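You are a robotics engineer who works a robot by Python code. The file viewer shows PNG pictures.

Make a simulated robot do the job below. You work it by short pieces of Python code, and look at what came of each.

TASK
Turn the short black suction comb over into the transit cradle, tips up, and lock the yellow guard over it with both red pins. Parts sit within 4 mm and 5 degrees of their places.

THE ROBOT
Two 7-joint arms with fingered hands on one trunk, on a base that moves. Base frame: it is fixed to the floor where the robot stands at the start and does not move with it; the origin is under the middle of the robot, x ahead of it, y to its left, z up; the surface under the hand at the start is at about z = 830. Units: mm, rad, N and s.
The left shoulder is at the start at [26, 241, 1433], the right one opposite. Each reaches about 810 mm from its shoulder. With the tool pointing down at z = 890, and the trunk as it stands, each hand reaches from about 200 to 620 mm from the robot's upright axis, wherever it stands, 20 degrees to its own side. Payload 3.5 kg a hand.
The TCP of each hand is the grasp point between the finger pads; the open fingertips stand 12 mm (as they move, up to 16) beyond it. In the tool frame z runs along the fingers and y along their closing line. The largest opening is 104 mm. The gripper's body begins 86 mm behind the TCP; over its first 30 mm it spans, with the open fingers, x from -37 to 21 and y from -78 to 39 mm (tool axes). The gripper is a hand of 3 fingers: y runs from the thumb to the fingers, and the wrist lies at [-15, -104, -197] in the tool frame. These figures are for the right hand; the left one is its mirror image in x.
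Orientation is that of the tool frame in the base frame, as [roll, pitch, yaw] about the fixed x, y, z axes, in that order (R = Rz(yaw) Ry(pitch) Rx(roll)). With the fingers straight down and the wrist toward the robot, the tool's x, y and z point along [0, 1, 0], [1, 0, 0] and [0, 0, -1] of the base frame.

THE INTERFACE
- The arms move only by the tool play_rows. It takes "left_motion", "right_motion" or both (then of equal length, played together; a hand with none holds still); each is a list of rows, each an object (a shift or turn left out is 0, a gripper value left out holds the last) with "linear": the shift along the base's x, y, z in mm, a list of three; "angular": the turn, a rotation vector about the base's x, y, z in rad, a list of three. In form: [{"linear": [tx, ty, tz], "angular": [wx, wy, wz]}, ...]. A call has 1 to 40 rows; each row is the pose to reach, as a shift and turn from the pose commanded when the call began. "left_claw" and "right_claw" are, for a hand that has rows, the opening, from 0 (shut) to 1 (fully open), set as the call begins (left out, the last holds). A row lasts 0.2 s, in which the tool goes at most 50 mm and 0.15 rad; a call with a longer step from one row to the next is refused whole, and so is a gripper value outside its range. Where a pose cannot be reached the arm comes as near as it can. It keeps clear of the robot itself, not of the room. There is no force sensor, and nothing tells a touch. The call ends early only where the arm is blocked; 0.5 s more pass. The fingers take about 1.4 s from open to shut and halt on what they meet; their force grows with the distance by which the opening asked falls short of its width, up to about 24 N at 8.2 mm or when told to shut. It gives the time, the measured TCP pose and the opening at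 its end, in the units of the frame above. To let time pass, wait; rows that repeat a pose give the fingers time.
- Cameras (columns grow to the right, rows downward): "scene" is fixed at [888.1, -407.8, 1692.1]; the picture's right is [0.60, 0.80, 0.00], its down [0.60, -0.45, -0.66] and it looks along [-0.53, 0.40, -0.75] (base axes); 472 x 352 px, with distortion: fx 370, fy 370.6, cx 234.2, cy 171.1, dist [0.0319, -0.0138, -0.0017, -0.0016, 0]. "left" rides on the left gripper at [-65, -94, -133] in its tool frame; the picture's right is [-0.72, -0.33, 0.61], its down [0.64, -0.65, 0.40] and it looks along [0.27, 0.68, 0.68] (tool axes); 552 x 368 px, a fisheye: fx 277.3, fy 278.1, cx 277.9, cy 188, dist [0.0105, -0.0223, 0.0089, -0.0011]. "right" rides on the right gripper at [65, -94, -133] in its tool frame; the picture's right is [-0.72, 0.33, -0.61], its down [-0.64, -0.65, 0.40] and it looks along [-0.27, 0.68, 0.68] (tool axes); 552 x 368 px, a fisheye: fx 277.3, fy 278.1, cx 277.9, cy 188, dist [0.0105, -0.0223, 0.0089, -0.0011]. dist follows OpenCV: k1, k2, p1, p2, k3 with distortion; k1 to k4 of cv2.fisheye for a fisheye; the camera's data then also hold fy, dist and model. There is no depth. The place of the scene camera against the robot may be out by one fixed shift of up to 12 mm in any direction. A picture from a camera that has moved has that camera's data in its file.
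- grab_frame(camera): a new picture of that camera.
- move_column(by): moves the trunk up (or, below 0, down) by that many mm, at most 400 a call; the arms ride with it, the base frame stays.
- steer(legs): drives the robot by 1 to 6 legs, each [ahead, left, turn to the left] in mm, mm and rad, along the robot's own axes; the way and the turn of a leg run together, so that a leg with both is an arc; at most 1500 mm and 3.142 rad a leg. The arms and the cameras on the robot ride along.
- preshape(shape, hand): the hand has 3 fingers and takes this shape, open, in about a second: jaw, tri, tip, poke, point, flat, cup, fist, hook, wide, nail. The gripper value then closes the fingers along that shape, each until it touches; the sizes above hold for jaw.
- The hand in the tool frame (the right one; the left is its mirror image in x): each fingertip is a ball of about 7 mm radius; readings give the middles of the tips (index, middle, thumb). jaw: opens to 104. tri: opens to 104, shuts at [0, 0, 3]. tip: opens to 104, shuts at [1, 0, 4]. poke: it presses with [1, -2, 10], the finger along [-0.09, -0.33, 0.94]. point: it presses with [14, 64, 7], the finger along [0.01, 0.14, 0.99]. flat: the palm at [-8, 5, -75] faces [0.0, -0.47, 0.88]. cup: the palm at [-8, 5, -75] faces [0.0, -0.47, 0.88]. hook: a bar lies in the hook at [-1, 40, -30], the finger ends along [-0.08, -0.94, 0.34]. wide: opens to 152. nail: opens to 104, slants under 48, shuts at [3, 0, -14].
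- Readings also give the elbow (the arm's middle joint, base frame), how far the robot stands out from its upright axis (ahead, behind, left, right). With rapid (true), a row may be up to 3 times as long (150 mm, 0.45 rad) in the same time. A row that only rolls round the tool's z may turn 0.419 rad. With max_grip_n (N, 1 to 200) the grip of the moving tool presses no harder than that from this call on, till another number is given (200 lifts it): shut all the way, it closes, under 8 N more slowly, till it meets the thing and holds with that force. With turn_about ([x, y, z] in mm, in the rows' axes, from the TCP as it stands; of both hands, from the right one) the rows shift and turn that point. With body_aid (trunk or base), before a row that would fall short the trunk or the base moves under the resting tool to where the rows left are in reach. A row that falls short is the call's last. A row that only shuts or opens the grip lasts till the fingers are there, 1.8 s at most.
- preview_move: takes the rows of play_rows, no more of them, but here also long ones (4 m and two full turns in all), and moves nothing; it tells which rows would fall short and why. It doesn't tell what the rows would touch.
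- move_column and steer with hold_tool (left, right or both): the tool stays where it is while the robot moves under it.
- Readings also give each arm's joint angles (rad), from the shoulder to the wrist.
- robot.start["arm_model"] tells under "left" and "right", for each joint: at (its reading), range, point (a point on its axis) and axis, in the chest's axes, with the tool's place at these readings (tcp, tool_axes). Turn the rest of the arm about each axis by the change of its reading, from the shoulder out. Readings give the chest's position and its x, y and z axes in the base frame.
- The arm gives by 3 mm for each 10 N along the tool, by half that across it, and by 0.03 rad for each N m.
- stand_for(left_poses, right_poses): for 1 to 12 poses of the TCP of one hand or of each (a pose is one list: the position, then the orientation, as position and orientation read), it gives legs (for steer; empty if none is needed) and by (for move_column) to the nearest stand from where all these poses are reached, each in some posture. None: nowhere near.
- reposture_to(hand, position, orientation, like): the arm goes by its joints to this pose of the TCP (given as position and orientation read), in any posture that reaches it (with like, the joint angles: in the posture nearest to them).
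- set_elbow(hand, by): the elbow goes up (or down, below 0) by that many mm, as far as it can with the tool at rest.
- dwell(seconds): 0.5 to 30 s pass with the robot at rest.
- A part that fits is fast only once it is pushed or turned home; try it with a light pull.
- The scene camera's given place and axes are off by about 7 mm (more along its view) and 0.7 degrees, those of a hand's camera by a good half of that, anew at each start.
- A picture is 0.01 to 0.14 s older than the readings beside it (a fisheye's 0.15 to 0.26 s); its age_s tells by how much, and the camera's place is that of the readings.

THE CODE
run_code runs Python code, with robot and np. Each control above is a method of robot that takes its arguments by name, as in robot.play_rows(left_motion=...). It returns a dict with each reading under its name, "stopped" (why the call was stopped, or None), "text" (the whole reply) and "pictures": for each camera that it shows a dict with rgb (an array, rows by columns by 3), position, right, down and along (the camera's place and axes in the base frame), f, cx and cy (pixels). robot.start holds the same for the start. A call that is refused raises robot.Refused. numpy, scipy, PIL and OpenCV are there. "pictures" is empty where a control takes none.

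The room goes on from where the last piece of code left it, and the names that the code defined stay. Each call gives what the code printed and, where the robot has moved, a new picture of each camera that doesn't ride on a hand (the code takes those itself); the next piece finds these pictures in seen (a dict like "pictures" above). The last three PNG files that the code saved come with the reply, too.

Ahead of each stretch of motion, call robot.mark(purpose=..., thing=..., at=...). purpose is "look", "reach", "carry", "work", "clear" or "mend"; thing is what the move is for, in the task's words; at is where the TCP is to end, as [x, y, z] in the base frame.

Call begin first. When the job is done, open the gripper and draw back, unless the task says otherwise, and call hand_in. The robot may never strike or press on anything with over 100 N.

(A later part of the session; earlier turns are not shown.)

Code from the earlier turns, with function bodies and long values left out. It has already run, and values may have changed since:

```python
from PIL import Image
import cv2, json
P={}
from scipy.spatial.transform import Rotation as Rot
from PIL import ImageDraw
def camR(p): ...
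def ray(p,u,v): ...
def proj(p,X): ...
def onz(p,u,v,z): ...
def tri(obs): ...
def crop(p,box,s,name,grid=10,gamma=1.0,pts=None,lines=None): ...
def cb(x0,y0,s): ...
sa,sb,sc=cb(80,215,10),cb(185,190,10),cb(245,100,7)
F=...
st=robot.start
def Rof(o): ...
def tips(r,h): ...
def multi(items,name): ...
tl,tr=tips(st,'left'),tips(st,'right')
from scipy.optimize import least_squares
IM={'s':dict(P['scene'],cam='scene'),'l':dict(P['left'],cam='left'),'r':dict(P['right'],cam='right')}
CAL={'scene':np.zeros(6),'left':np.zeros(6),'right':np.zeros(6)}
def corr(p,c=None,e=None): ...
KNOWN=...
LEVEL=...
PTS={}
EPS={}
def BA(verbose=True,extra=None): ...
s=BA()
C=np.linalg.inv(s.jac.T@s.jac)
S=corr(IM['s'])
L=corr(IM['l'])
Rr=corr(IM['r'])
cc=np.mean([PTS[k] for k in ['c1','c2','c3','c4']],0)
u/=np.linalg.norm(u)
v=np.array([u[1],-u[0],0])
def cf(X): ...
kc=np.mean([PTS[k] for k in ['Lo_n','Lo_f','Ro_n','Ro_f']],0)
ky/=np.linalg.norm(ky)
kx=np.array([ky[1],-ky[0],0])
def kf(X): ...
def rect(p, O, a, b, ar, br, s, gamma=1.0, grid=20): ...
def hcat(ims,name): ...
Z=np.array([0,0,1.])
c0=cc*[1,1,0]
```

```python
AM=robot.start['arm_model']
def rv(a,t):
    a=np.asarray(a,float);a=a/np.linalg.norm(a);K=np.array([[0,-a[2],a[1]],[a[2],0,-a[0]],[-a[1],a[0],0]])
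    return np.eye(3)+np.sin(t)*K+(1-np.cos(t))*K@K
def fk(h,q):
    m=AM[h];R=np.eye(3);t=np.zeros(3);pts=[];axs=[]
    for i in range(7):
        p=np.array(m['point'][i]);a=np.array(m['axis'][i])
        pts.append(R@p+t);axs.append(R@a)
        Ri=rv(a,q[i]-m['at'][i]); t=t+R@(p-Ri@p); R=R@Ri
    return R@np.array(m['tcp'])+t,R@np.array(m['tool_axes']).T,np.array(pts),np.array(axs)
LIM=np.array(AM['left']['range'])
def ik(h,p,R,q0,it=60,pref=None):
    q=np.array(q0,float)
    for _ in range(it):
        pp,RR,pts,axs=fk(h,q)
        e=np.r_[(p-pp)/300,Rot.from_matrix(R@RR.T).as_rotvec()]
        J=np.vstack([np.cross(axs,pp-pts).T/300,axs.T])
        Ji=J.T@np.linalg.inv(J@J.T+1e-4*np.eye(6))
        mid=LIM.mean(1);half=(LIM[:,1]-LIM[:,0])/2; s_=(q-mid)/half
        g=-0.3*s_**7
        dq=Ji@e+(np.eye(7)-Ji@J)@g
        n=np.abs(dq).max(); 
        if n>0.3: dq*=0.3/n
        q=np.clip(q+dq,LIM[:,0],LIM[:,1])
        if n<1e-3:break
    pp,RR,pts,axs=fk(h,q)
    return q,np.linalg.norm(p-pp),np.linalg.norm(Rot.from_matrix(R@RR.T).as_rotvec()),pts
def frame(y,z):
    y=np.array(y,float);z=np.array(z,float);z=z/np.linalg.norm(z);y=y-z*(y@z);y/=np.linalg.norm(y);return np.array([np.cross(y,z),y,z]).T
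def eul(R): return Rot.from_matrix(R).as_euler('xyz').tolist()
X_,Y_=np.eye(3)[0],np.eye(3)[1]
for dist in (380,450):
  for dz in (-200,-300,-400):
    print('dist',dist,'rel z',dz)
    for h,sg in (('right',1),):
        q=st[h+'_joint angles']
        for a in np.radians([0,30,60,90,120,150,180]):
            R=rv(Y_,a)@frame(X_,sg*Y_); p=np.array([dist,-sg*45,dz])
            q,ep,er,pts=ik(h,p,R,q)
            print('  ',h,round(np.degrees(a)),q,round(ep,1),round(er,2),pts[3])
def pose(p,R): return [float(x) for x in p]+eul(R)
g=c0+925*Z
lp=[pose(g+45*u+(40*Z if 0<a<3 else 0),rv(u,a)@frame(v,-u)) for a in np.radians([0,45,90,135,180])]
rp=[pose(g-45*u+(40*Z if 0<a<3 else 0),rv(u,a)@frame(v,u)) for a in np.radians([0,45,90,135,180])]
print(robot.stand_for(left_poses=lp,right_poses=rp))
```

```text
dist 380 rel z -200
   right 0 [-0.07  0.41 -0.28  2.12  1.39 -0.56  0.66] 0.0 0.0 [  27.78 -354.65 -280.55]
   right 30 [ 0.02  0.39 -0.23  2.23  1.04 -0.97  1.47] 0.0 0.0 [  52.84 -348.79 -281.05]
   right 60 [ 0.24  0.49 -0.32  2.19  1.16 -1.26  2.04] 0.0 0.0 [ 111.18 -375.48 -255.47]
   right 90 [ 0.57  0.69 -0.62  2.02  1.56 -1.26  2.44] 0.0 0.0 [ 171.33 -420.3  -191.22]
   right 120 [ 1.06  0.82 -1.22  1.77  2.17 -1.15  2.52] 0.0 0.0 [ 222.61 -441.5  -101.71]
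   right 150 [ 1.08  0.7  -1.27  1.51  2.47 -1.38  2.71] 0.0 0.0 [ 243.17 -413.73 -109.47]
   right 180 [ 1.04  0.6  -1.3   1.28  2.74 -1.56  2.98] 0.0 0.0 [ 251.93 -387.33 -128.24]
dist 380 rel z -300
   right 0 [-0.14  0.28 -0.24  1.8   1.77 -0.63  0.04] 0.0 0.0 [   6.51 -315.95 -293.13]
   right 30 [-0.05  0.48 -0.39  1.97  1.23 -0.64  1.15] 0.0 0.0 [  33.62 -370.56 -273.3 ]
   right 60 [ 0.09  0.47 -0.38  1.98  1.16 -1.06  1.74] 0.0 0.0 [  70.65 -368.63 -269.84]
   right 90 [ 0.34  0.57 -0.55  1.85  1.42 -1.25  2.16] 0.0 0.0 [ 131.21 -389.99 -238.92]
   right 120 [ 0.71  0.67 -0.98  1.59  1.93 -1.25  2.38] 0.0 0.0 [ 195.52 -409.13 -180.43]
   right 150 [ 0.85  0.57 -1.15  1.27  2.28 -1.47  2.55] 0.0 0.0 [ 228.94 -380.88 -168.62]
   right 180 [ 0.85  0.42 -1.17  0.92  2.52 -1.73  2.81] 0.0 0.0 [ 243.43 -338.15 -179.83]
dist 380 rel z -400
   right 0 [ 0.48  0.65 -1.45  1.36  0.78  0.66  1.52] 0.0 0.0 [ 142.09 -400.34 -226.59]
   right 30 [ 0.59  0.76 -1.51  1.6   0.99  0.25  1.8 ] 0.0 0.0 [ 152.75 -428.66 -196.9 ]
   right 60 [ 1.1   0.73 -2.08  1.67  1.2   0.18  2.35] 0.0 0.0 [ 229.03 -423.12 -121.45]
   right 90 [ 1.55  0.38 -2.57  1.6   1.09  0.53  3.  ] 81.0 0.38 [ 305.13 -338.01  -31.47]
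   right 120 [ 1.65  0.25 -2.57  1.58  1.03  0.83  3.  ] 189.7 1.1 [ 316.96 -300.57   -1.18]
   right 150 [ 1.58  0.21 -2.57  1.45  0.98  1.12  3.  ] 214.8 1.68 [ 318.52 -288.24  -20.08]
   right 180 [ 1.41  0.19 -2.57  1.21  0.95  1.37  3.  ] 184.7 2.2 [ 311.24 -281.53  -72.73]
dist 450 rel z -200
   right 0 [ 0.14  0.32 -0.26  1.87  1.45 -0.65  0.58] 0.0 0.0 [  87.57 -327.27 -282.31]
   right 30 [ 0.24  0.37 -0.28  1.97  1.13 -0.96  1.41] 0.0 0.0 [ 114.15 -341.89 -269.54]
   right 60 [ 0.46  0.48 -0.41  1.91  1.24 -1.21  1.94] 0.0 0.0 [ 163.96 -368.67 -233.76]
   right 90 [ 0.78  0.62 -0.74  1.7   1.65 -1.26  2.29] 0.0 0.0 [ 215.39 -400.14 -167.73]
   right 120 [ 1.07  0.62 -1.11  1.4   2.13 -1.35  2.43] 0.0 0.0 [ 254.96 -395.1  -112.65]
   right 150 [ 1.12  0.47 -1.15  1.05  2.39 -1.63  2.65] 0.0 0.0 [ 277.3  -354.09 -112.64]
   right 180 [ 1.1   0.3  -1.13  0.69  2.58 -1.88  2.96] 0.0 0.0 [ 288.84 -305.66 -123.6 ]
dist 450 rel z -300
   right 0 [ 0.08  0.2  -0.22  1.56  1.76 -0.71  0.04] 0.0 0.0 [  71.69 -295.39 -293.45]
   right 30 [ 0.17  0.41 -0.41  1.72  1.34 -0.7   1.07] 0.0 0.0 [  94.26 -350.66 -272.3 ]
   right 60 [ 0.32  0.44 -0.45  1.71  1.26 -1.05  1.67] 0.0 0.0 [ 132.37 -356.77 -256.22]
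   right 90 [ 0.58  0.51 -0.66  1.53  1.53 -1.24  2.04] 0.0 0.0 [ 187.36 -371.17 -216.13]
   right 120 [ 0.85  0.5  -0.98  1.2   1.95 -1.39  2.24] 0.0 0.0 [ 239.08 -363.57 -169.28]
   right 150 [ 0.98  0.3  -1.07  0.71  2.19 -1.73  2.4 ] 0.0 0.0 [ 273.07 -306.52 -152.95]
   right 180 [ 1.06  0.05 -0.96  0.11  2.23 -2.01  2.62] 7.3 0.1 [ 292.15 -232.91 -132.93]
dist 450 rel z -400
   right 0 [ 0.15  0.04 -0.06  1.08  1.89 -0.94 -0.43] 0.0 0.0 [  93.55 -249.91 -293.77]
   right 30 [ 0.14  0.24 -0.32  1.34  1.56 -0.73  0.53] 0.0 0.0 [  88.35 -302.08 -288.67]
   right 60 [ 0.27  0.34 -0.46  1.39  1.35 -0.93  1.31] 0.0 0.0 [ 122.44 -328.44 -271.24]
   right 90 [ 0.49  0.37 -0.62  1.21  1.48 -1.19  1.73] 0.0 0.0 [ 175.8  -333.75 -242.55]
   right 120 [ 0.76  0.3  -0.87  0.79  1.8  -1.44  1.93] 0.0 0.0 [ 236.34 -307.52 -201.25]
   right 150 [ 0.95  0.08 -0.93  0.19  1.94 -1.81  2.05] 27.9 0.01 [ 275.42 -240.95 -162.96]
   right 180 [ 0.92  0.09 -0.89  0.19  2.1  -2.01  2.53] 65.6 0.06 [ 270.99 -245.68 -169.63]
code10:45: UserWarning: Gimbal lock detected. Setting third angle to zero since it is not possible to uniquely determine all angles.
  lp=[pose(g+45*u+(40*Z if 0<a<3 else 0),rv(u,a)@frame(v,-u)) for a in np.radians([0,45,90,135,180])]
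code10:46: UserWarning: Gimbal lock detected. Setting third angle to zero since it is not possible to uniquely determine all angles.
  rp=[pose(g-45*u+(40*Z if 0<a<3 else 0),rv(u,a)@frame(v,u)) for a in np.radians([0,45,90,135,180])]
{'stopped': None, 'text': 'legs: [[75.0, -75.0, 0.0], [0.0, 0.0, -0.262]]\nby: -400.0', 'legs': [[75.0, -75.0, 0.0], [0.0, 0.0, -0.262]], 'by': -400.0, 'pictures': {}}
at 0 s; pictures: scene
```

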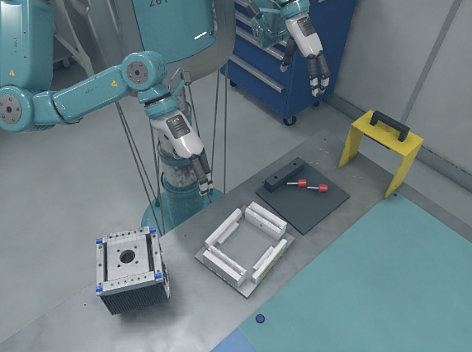

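```python
def s3(X,Y): return (X/3-1/3,Y/3-1/3)
for q in [(0,1025),(280,848),(490,707),(672,585),(790,508),(970,388)]: print('edge',onz(S,*s3(*q),833))
for q in [(1075,455),(1415,690)]: print('left edge',onz(S,*s3(*q),833))
for z in (0,100,200):
    print(z,[onz(S,*s3(*q),z)[:2] for q in [(423,680),(445,620),(660,572),(478,585)]])
def tf(r,h,X): return (np.array(X)-r[h+'_position'])@Rof(r[h+'_orientation'])
for n,a,b in [('pip',(310,76.3),(242,148)),('dip',(312,87),(261,162)),('thumb ip',(282.7,62.5),(315,308))]:
    X,e=tri([(S,*a),(L,*b)]); print(n,tf(st,'left',X),e)
G={'tA':sc(742,168),'tB':sc(877,66),'tC':sc(1251,272),'tD':sc(1120,390),'fA':sc(651,484),'fD':sc(972,692),'fB':sc(783,385),'fC':sc(1098,577)}
for k in ['fA','fB','fC','fD']: print(k,onz(S,*G[k],833))
for z in (1020,1030,1040): print(z,[onz(S,*G[k],z)[:2] for k in ['tA','tB','tC','tD']])
print(onz(L,*s3(853,705),833),onz(L,*s3(960,881),833),onz(Rr,*s3(150,92),833))
crop(S,(0,0,260,260),5,'a.png',grid=20)
```

```text
edge [ 365.5  -654.23  833.  ]
edge [ 358.34 -440.59  833.  ]
edge [ 344.61 -240.25  833.  ]
edge [330.59 -30.96 833.  ]
edge [322.32 124.87 833.  ]
edge [304.71 405.16 833.  ]
left edge [447.28 418.34 833.  ]
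left edge [825.15 433.3  833.  ]
0 [array([-293.85, -152.61]), array([-387.76,  -58.95]), array([-240.71,  327.6 ]), array([-423.4 ,   30.44])]
100 [array([-224.54, -167.26]), array([-312.9 ,  -79.15]), array([-174.54,  284.54]), array([-346.42,    4.96])]
200 [array([-155.23, -181.92]), array([-238.03,  -99.34]), array([-108.37,  241.49]), array([-269.45,  -20.52])]
pip [-16.27  43.74 -37.32] [0.4719240404340889, 1.6826444476276488]
dip [-13.08  52.4  -12.47] [0.4343988518925981, 1.4083881198558714]
thumb ip [ -9.03 -53.83 -19.5 ] [0.5932559322517644, 3.2170470370474566]
fA [461.65 309.98 833.  ]
fB [456.02 402.85 833.  ]
fC [612.16 422.46 833.  ]
fD [619.47 330.16 833.  ]
1020 [array([461.02, 304.17]), array([452.14, 393.54]), array([612.76, 409.68]), array([621.21, 320.99])]
1030 [array([467.23, 293.67]), array([458.49, 381.71]), array([616.72, 397.61]), array([625.03, 310.24])]
1040 [array([473.45, 283.17]), array([464.84, 369.88]), array([620.67, 385.53]), array([628.86, 299.48])]
[619.68 329.92 833.  ] [458.99 312.28 833.  ] [622.04 328.01 833.  ]
at 0 s; pictures: a.png
```

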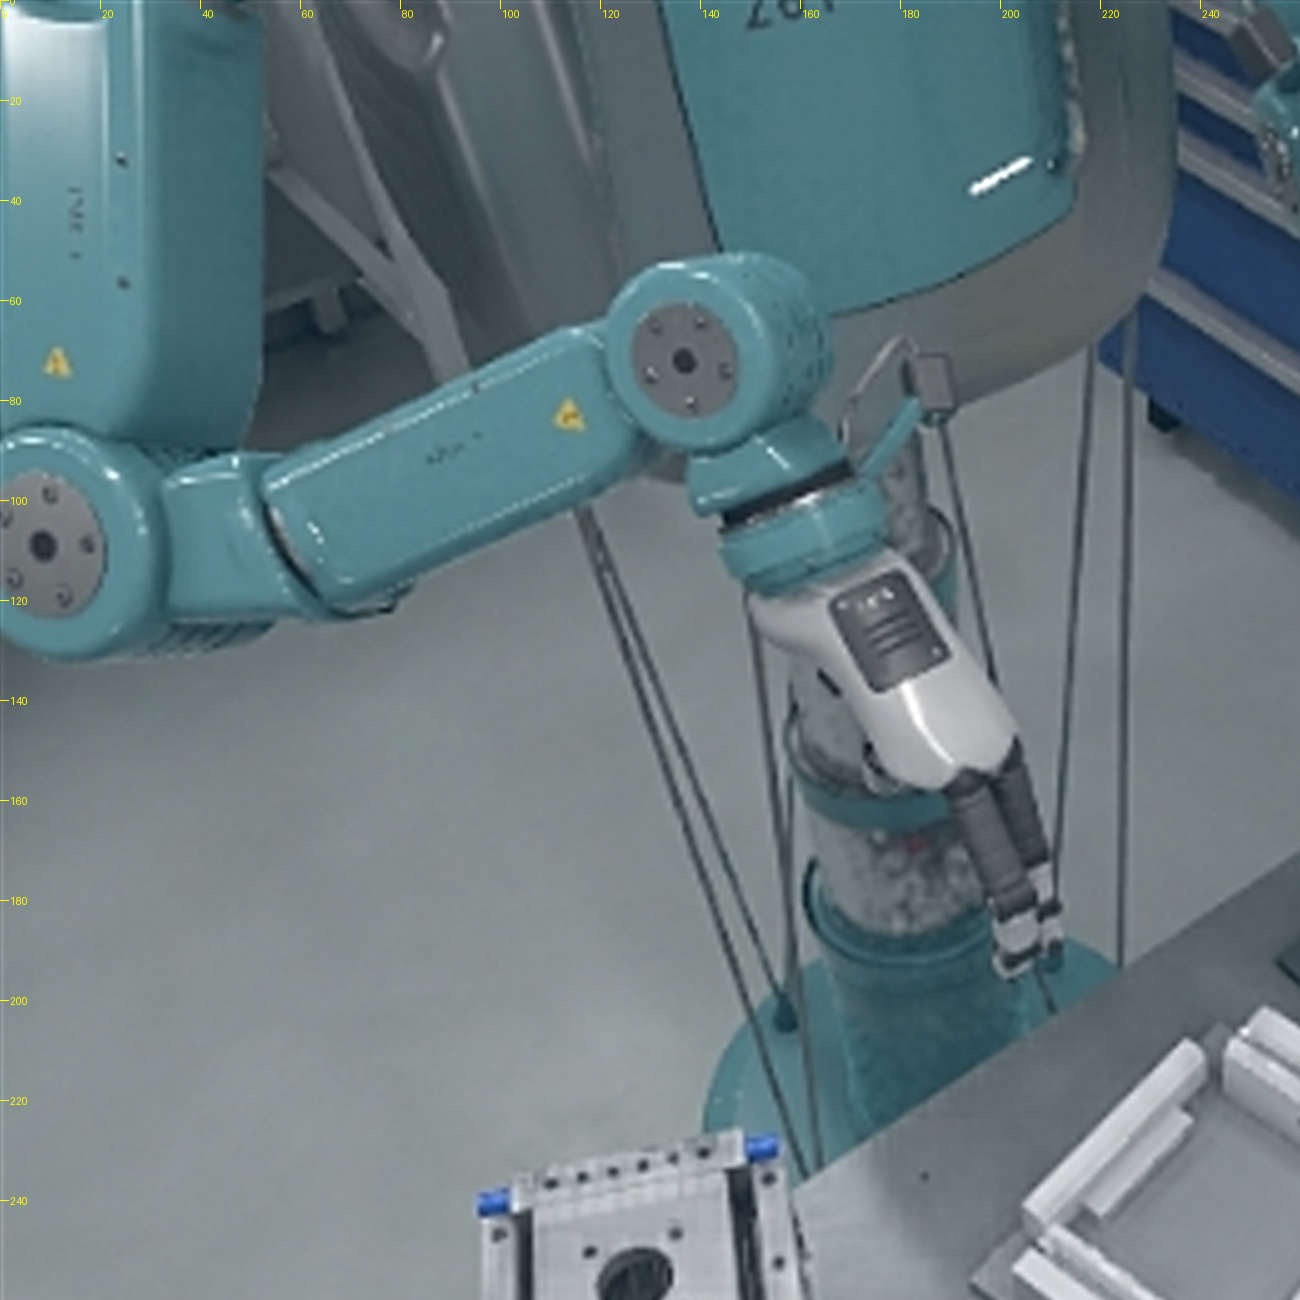

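```python
import warnings; warnings.filterwarnings('ignore')
def leg_to(r,x,y,th):
    x0,y0,t0=r['robot x, y, heading']; d=rv(Z,-t0)[:2,:2]@np.array([x-x0,y-y0]); t=th-t0
    V=np.eye(2) if abs(t)<1e-6 else np.array([[np.sin(t),-(1-np.cos(t))],[1-np.cos(t),np.sin(t)]])/t
    a=np.linalg.solve(V,d); return [float(a[0]),float(a[1]),float(t)]
def show(r,keys=None):
    print('stopped:',r['stopped'])
    for k in ['clock','left_position','left_orientation','left_grip_width','left_joint angles','left_elbow','right_position','right_orientation','right_grip_width','right_joint angles','right_elbow','robot x, y, heading','chest position']:
        if k in r: print(' ',k,r[k])
def snap(tag,cams=('left','right','scene')):
    for c in cams:
        rr=robot.grab_frame(camera=c); IM2[c[0]+tag]=dict(rr['pictures'][c],cam=c)
IM2={}
thc=np.arctan2(v[1],v[0]); b=cc-430*v
lg=leg_to(st,b[0],b[1],thc); print(b,lg)
robot.mark(purpose='reach',thing='short black suction comb',at=[448,-355,925])
r=robot.steer(legs=[lg]); show(r)
r=robot.preshape(shape='wide',hand='left'); r=robot.preshape(shape='wide',hand='right'); print(r['text'])
r1=r; snap('1')
crop(IM2['l1'],(0,0,552,368),3,'a.png',grid=20);crop(IM2['r1'],(0,0,552,368),3,'b.png',grid=20);crop(IM2['s1'],(0,0,472,352),3,'c.png',grid=20)
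```

```text
[  52.34 -187.5  1002.61] [89.84350210831845, -174.88794580746472, -0.3974216676907422]
stopped: None
  clock 1.9
  left_position [464.2, -168.1, 1167.9]
  left_orientation [-3.141, 0.0, 1.181]
  left_grip_width 103.9
  left_joint angles [0.251, 0.201, -0.337, 2.431, 0.045, -1.977, 0.407]
  left_elbow [277.4, 37.4, 1148.3]
  right_position [371.6, -495.0, 1097.6]
  right_orientation [-3.141, 0.001, 1.183]
  right_grip_width 103.9
  right_joint angles [0.391, 0.557, -0.688, 2.187, 0.225, -1.611, 0.841]
  right_elbow [38.8, -594.3, 1194.1]
  robot x, y, heading [55.7, -185.2, -0.391]
  chest position [60.2, -189.3, 1434.2]
clock: 3.7
left_position: [464.3, -167.9, 1168.0]
left_orientation: [-3.141, 0.0, 1.181]
left_grip_width: 151.8
left_shape: wide
left_fingertips: [[-6.2, 81.5, -15.6], [10.9, 82.2, -12.4], [0.3, -82.9, -15.5]]
left_joint angles: [0.251, 0.201, -0.337, 2.431, 0.044, -1.977, 0.407]
left_elbow: [276.8, 35.1, 1148.1]
right_position: [371.5, -494.9, 1097.9]
right_orientation: [-3.141, 0.001, 1.183]
right_grip_width: 150.3
right_shape: wide
right_fingertips: [[6.4, 82.7, -14.0], [-11.5, 81.9, -12.5], [-0.9, -82.1, -13.4]]
right_joint angles: [0.391, 0.557, -0.688, 2.187, 0.225, -1.611, 0.841]
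right_elbow: [38.8, -594.3, 1194.1]
trunk travel left (down, up): [-528.0, 226.0]
robot x, y, heading: [55.8, -185.7, -0.391]
stands out: [506.0, 240.0, 353.0, 458.0]
chest position: [60.2, -188.9, 1434.2]
chest axes: [[0.925, -0.3797, -0.0161], [0.3798, 0.9251, 0.0], [0.0149, -0.0061, 0.9999]]
at 4 s; pictures: scene, a.png, b.png, c.png
```

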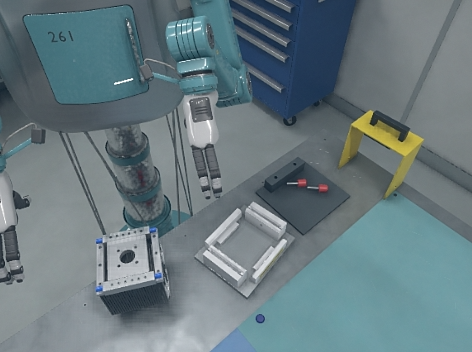

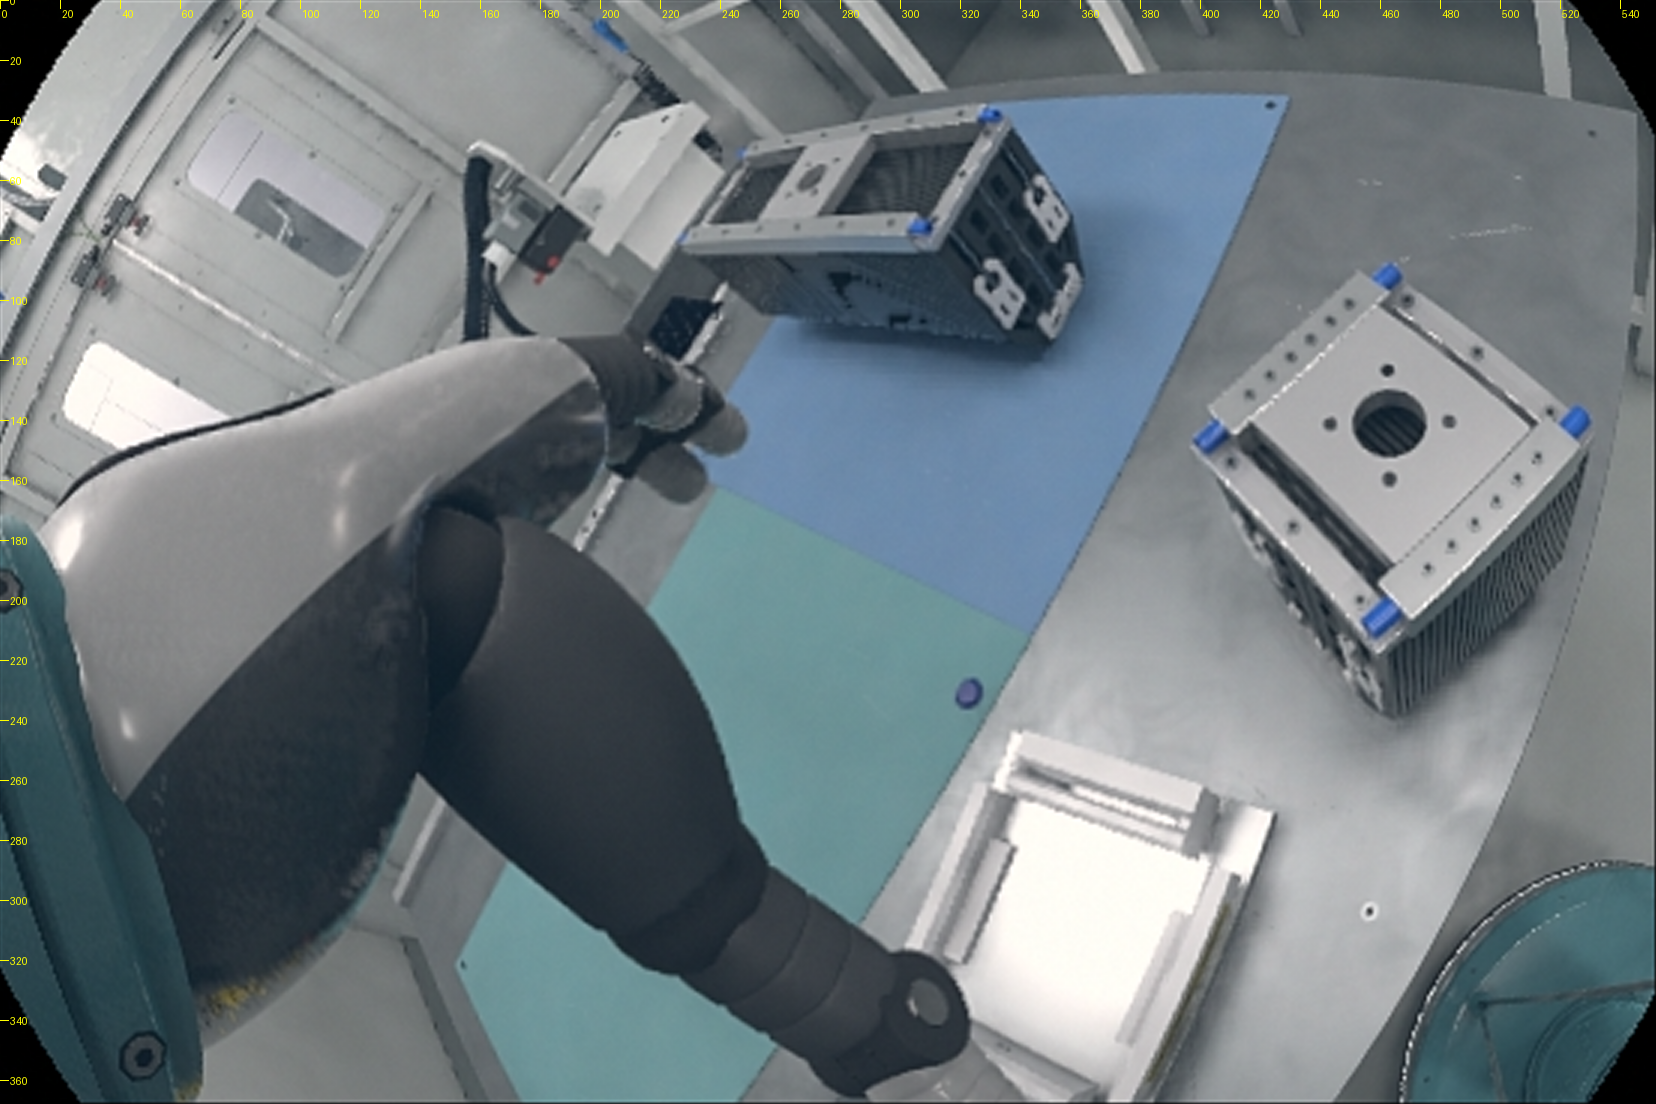

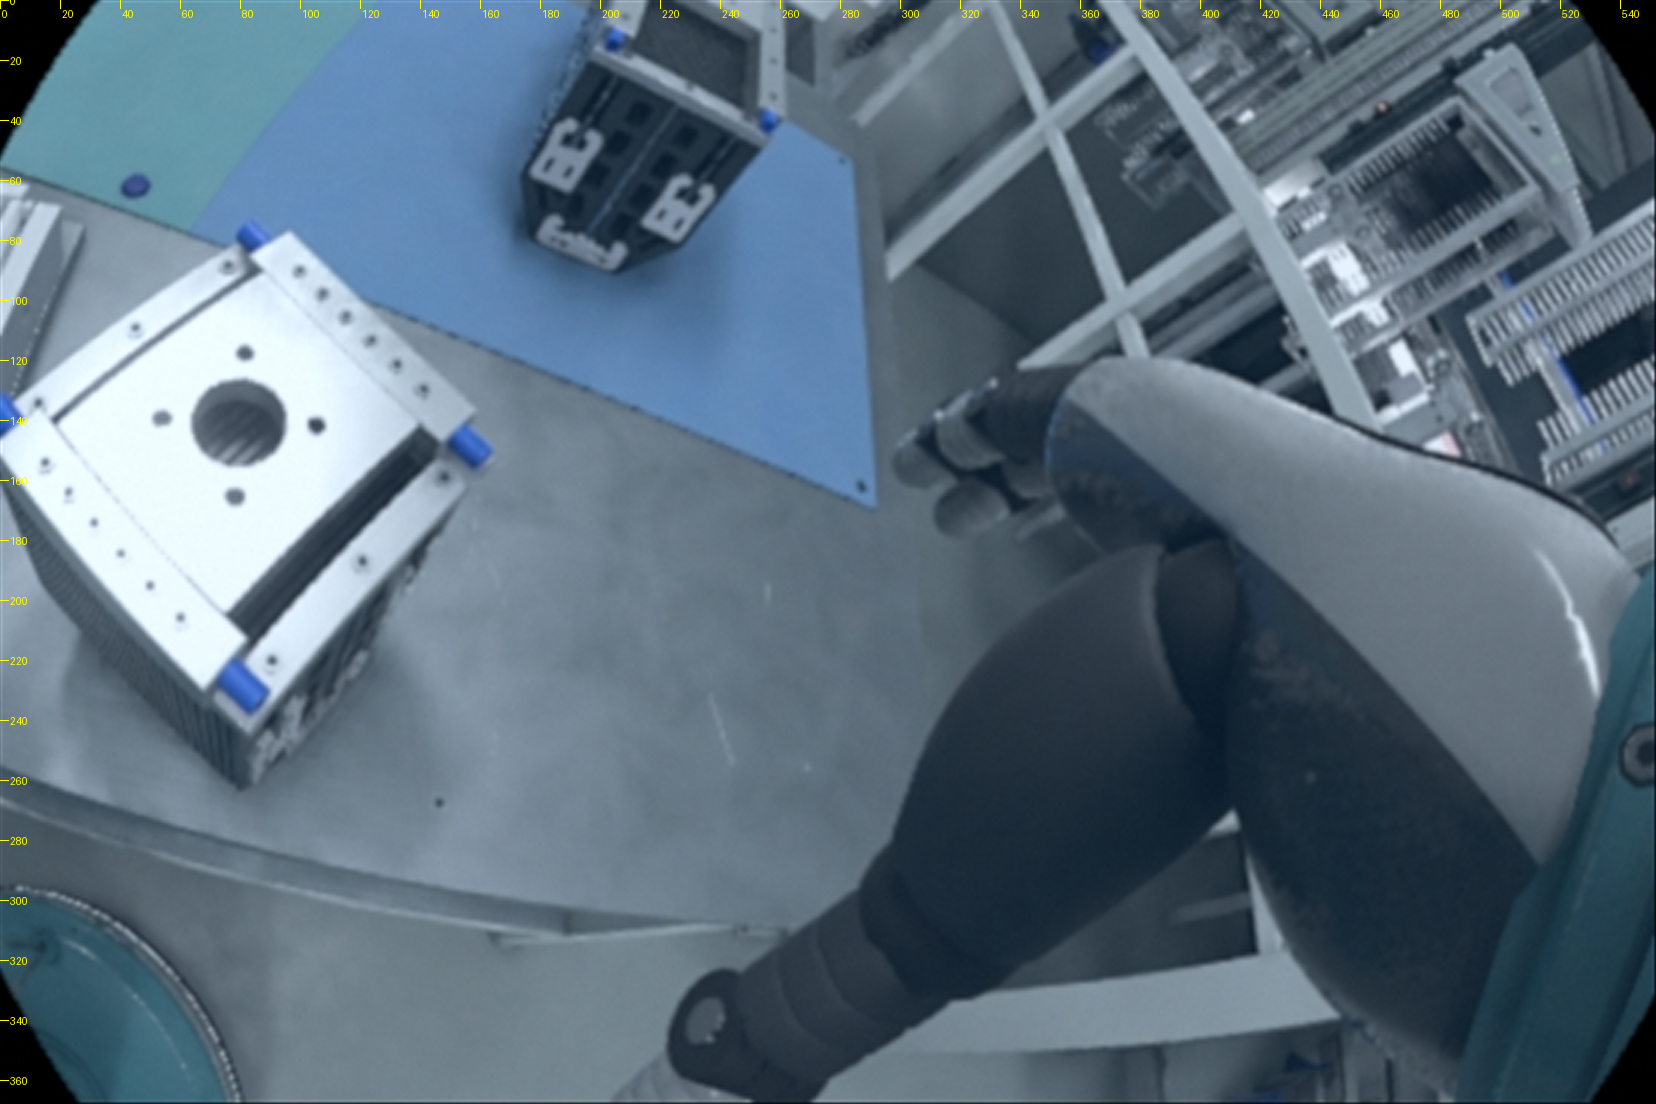

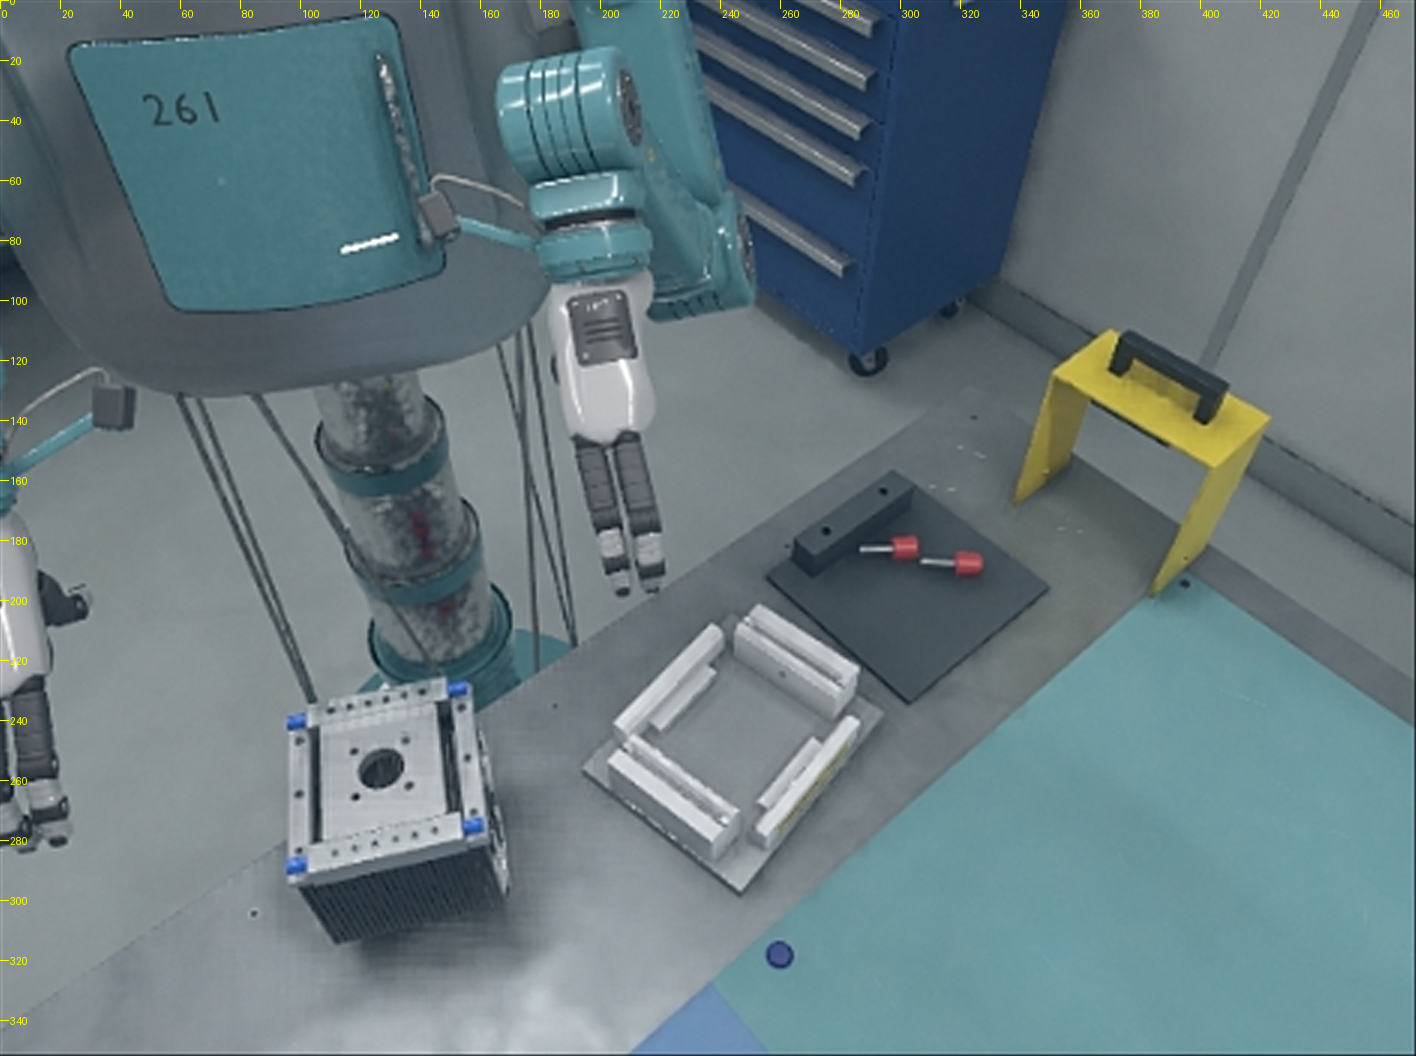

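```python
def blob(p,uv,r=4,dark=True,it=4):
    g=p['rgb'].astype(float).mean(2); 
    if not dark: g=-g
    u0,v0=uv
    gb=cv2.GaussianBlur(g,(0,0),1.0)
    ys,xs=np.mgrid[:g.shape[0],:g.shape[1]]
    m=(xs-u0)**2+(ys-v0)**2<=r*r
    if not m.any(): return None
    i=np.argmin(np.where(m,gb,1e9)); v0,u0=np.unravel_index(i,g.shape)
    for _ in range(it):
        d2=(xs-u0)**2+(ys-v0)**2; m=d2<=r*r
        bg=np.median(g[(d2>(r-1)**2)&(d2<=(r+0.5)**2)]); lo=g[m].min()
        w=np.clip(bg-g-0.3*(bg-lo),0,None)*m
        if w.sum()==0: return None
        u0,v0=(w*xs).sum()/w.sum(),(w*ys).sum()/w.sum()
    return (float(u0),float(v0))
IM['l1']=IM2['l1'];IM['r1']=IM2['r1']
def addblobs(tag,names,r=3.5):
    p=corr(IM[tag])
    for k in names:
        q=proj(p,PTS[k])[0]
        if 4<q[0]<547 and 4<q[1]<363:
            b=blob(p,q,r)
            if b: F[k][tag]=b; print(tag,k,np.array(b),np.array(b)-q)
hs=['c1','c2','c3','c4','cb1','cb2','cb3','cb4','cd1','cd2','cd3','ce1','ce2']
addblobs('l1',hs+['screw2']); addblobs('r1',hs)
F['dot']['l1']=(322.8,230.8);F['dot']['r1']=(45.2,61.5)
crop(corr(IM['l1']),(295,235,435,368),8,'a.png',gamma=1.8,pts=[PTS[k] for k in F])
crop(corr(IM['r1']),(0,60,180,280),6,'b.png',gamma=0.7,pts=[PTS[k] for k in F])
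```

```text
l1 c1 [463.05 159.58] [-1.03  1.07]
l1 c2 [462.45 123.31] [-0.97  1.06]
l1 c3 [443.28 141.21] [-1.24  1.18]
l1 c4 [482.85 140.4 ] [-1.06  1.29]
l1 cb1 [475.83 189.03] [-1.27  0.74]
l1 cb2 [483.67 181.4 ] [-1.38  0.69]
l1 cb3 [491.48 173.94] [-1.05  0.9 ]
l1 cb4 [498.58 166.56] [-1.34  1.04]
l1 cd1 [449.62 101.13] [-0.97  1.08]
l1 cd2 [443.36 106.82] [-0.87  0.92]
l1 cd3 [436.68 112.9 ] [-0.99  1.  ]
l1 ce1 [468.75 100.08] [-1.26  0.99]
l1 ce2 [492.34 117.31] [-0.99  1.14]
l1 screw2 [456.44 303.6 ] [-1.31  0.51]
r1 c1 [ 53.86 139.31] [-0.7  -1.46]
r1 c2 [105.35 141.7 ] [-0.46 -1.3 ]
r1 c3 [ 81.55 117.6 ] [-0.82 -1.76]
r1 c4 [ 78.29 165.45] [-0.89 -1.52]
r1 cb1 [ 14.96 154.13] [-0.8  -1.89]
r1 cb2 [ 22.69 163.94] [-0.94 -2.01]
r1 cb3 [ 31.28 174.05] [-1.01 -1.87]
r1 cb4 [ 40.16 184.36] [-1.18 -1.97]
r1 cd1 [141.17 129.75] [-0.35 -1.64]
r1 cd2 [132.25 121.27] [-0.51 -1.79]
r1 cd3 [123.59 113.39] [-0.57 -1.43]
r1 ce1 [148.05 158.82] [-0.42 -1.9 ]
r1 ce2 [120.77 186.98] [-0.6  -1.92]
at 4 s; pictures: a.png, b.png
```

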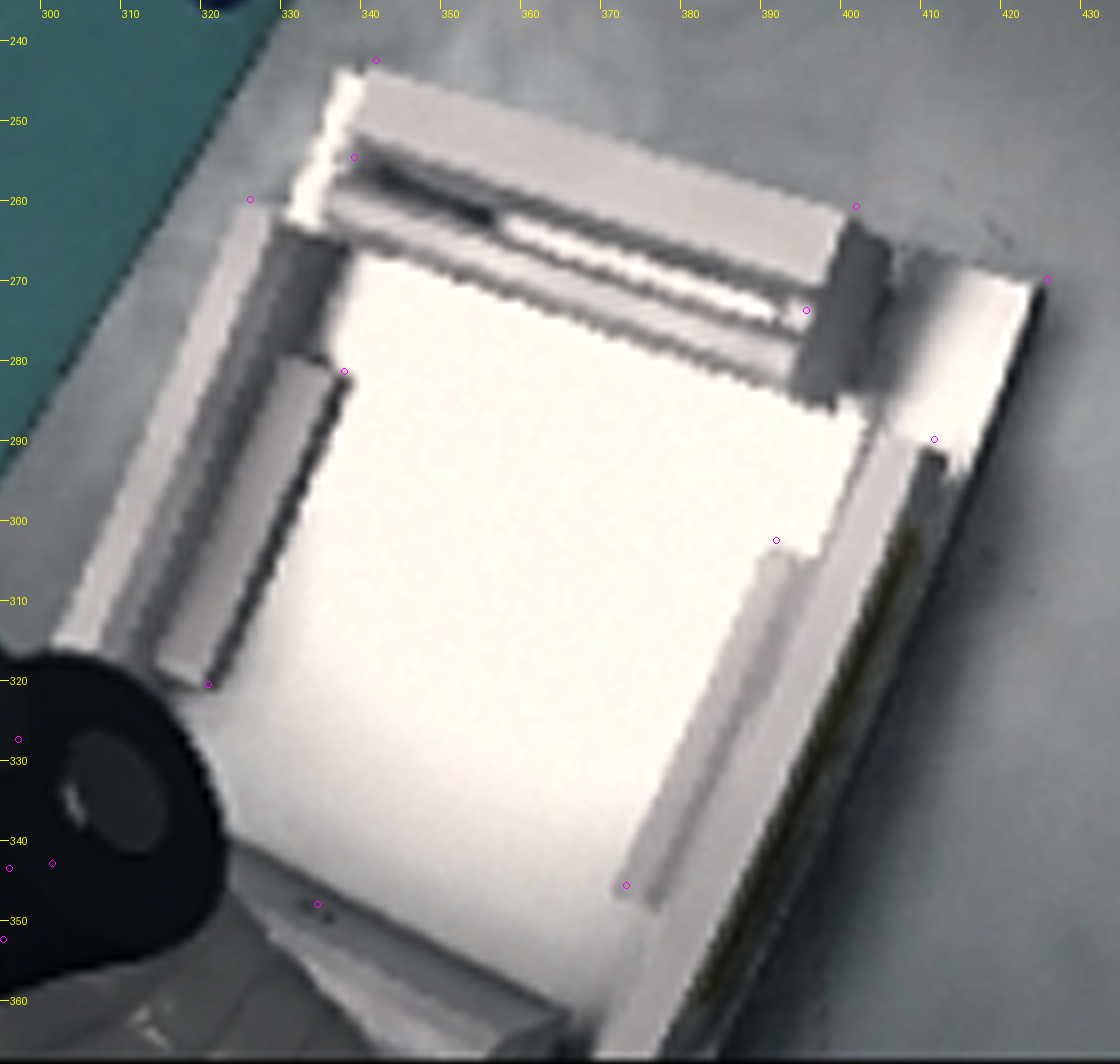

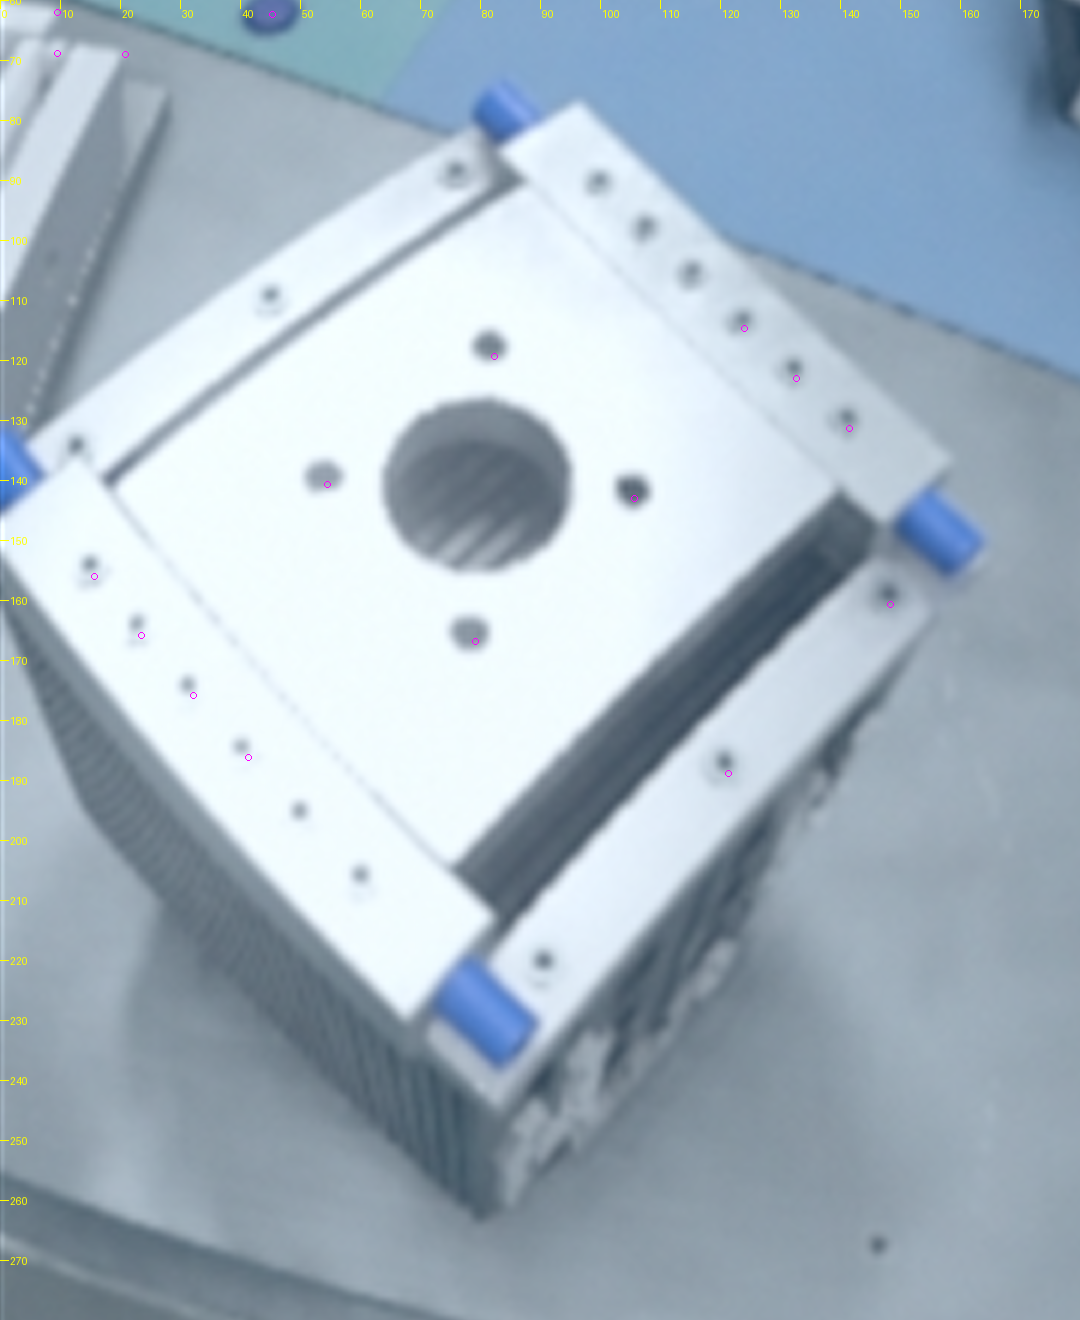

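```python
l1=cb(295,235,8); r1c=cb(0,60,6)
for k,xy in {'Ro_f':(368,68),'Ro_n':(848,214),'pl_nR':(1037,284),'wn_oR':(923,447),'wf_oR':(243,206),'ldf_R':(336,375),'ldf_L':(200,690),'ldn_R':(770,546),'ldn_L':(613,893)}.items(): F[k]['l1']=l1(*xy)
F['wf_oR']['r1']=r1c(122,48)
F['screw3']={'s':blob(IM['s'],(84.4,304.4),2.5),'r1':blob(IM['r1'],(146.3,267.4))}
F['screw4']={'l1':blob(IM['l1'],(423.3,34.8)),'r1':blob(IM['r1'],(287,162))}
F['blueC']={'l1':(429.5,31.8),'r1':(292.3,169)}
LEVEL[6]=['screw1','screw2','screw3']
s=BA()
def refresh():
    global cc,u,v,c0,kc,kx,ky,S
    S=corr(IM['s'])
    cc=np.mean([PTS[k] for k in ['c1','c2','c3','c4']],0)
    u=PTS['cb1']-PTS['cb4']+PTS['cd3']-PTS['cd1']; u[2]=0; u/=np.linalg.norm(u)
    w=PTS['cd3']-PTS['cb4']; w[2]=0; w/=np.linalg.norm(w); v=np.array([u[1],-u[0],0])+2*w; v/=np.linalg.norm(v); u=np.array([-v[1],v[0],0]); c0=cc*[1,1,0]
    kc=np.mean([PTS[k] for k in ['Lo_n','Lo_f','Ro_n','Ro_f']],0)
    ky=PTS['Lo_n']+PTS['Lo_f']-PTS['Ro_n']-PTS['Ro_f']; ky[2]=0; ky/=np.linalg.norm(ky); kx=np.array([ky[1],-ky[0],0])
    print('comb',cc,np.degrees(np.arctan2(v[1],v[0])),'cradle',kc,np.degrees(np.arctan2(kx[1],kx[0])))
refresh()
print({k:PTS[k] for k in ['screw1','screw2','screw3','screw4','blueC','matA']},EPS)
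L1,R1=corr(IM['l1'],e=EPS['l1']),corr(IM['r1'],e=EPS['r1'])
print('long',tri([(L1,306.5,75.5),(R1,205,13.5)]),tri([(L1,330,38),(R1,256,39.5)]))
print([cf(onz(R1,*r1c(*q),cc[2])) for q in [(580,100),(953,457),(412,1022),(497,915)]])
print([cf(onz(R1,*r1c(*q),cc[2]-11)) for q in [(935,605),(497,1105)]])
hcat([rect(L1,c0+cc[2]*Z,v,u,(-90,90),(-90,90),4),rect(R1,c0+cc[2]*Z,v,u,(-90,90),(-90,90),4)],'a.png')
hcat([rect(L1,c0-60*v,u,Z,(-90,90),(810,1020),4,0.7),rect(R1,c0-61*u,v,Z,(-90,90),(810,1020),4,0.7)],'b.png')
```

```text
s rms 0.25 []
l rms 0.23 []
r rms 0.23 []
l1 rms 0.24 []
r1 rms 2.81 [('wf_oR', np.float64(11.9))]
 known l [-0.82  0.01]; known l [0.34 0.18]; known r [-0.04  0.76]; known r [-0.3 -0.6]; known s [0.05 0.24]; known s [-0.21  0.73]; known s [0.23 0.06]; known s [-0.18  0.52];
{'scene': array([ 0.94, -8.62, 11.79, -3.32, -2.76, -1.85]), 'left': array([-0.57,  2.64,  7.01, -6.28,  0.2 , -2.92]), 'right': array([ 1.88,  0.19,  7.22, -0.6 ,  3.49, -2.06])}
comb [ 448.86 -353.81 1003.56] -22.80336424036158 cradle [509.05 -89.95 892.96] 14.501319365820304
{'screw1': array([361.33,  89.23, 834.64]), 'screw2': array([ 380.35, -193.16,  834.85]), 'screw3': array([ 399.16, -475.38,  834.81]), 'screw4': array([ 697.12, -720.05,  840.78]), 'blueC': array([ 685.39, -736.  ,  839.49]), 'matA': array([379.95,  45.96, 839.7 ])} {'l': array([-0.02,  0.11,  0.13, -0.66, -0.47,  0.15]), 'r': array([ 0.2 , -0.13,  0.04, -0.21,  0.9 , -0.37]), 'l1': array([ 0.1 , -0.11, -0.05,  0.41,  0.66, -0.29]), 'r1': array([-0.09,  0.1 ,  0.02,  0.23, -0.53,  0.26])}
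long (array([ 775.25, -406.6 , 1000.86]), [0.34129717264763426, 0.4084952527567971]) (array([ 779.82, -510.93, 1005.1 ]), [0.031053795738461967, 0.06232330923883891])
[array([  64.08,   49.31, 1003.56]), array([  63.72,  -48.83, 1003.56]), array([ -63.56,  -50.39, 1003.56]), array([ -44.48,  -49.53, 1003.56])]
[array([ 46.97, -63.13, 992.56]), array([-61.8 , -64.51, 992.56])]
at 4 s; pictures: a.png, b.png
```

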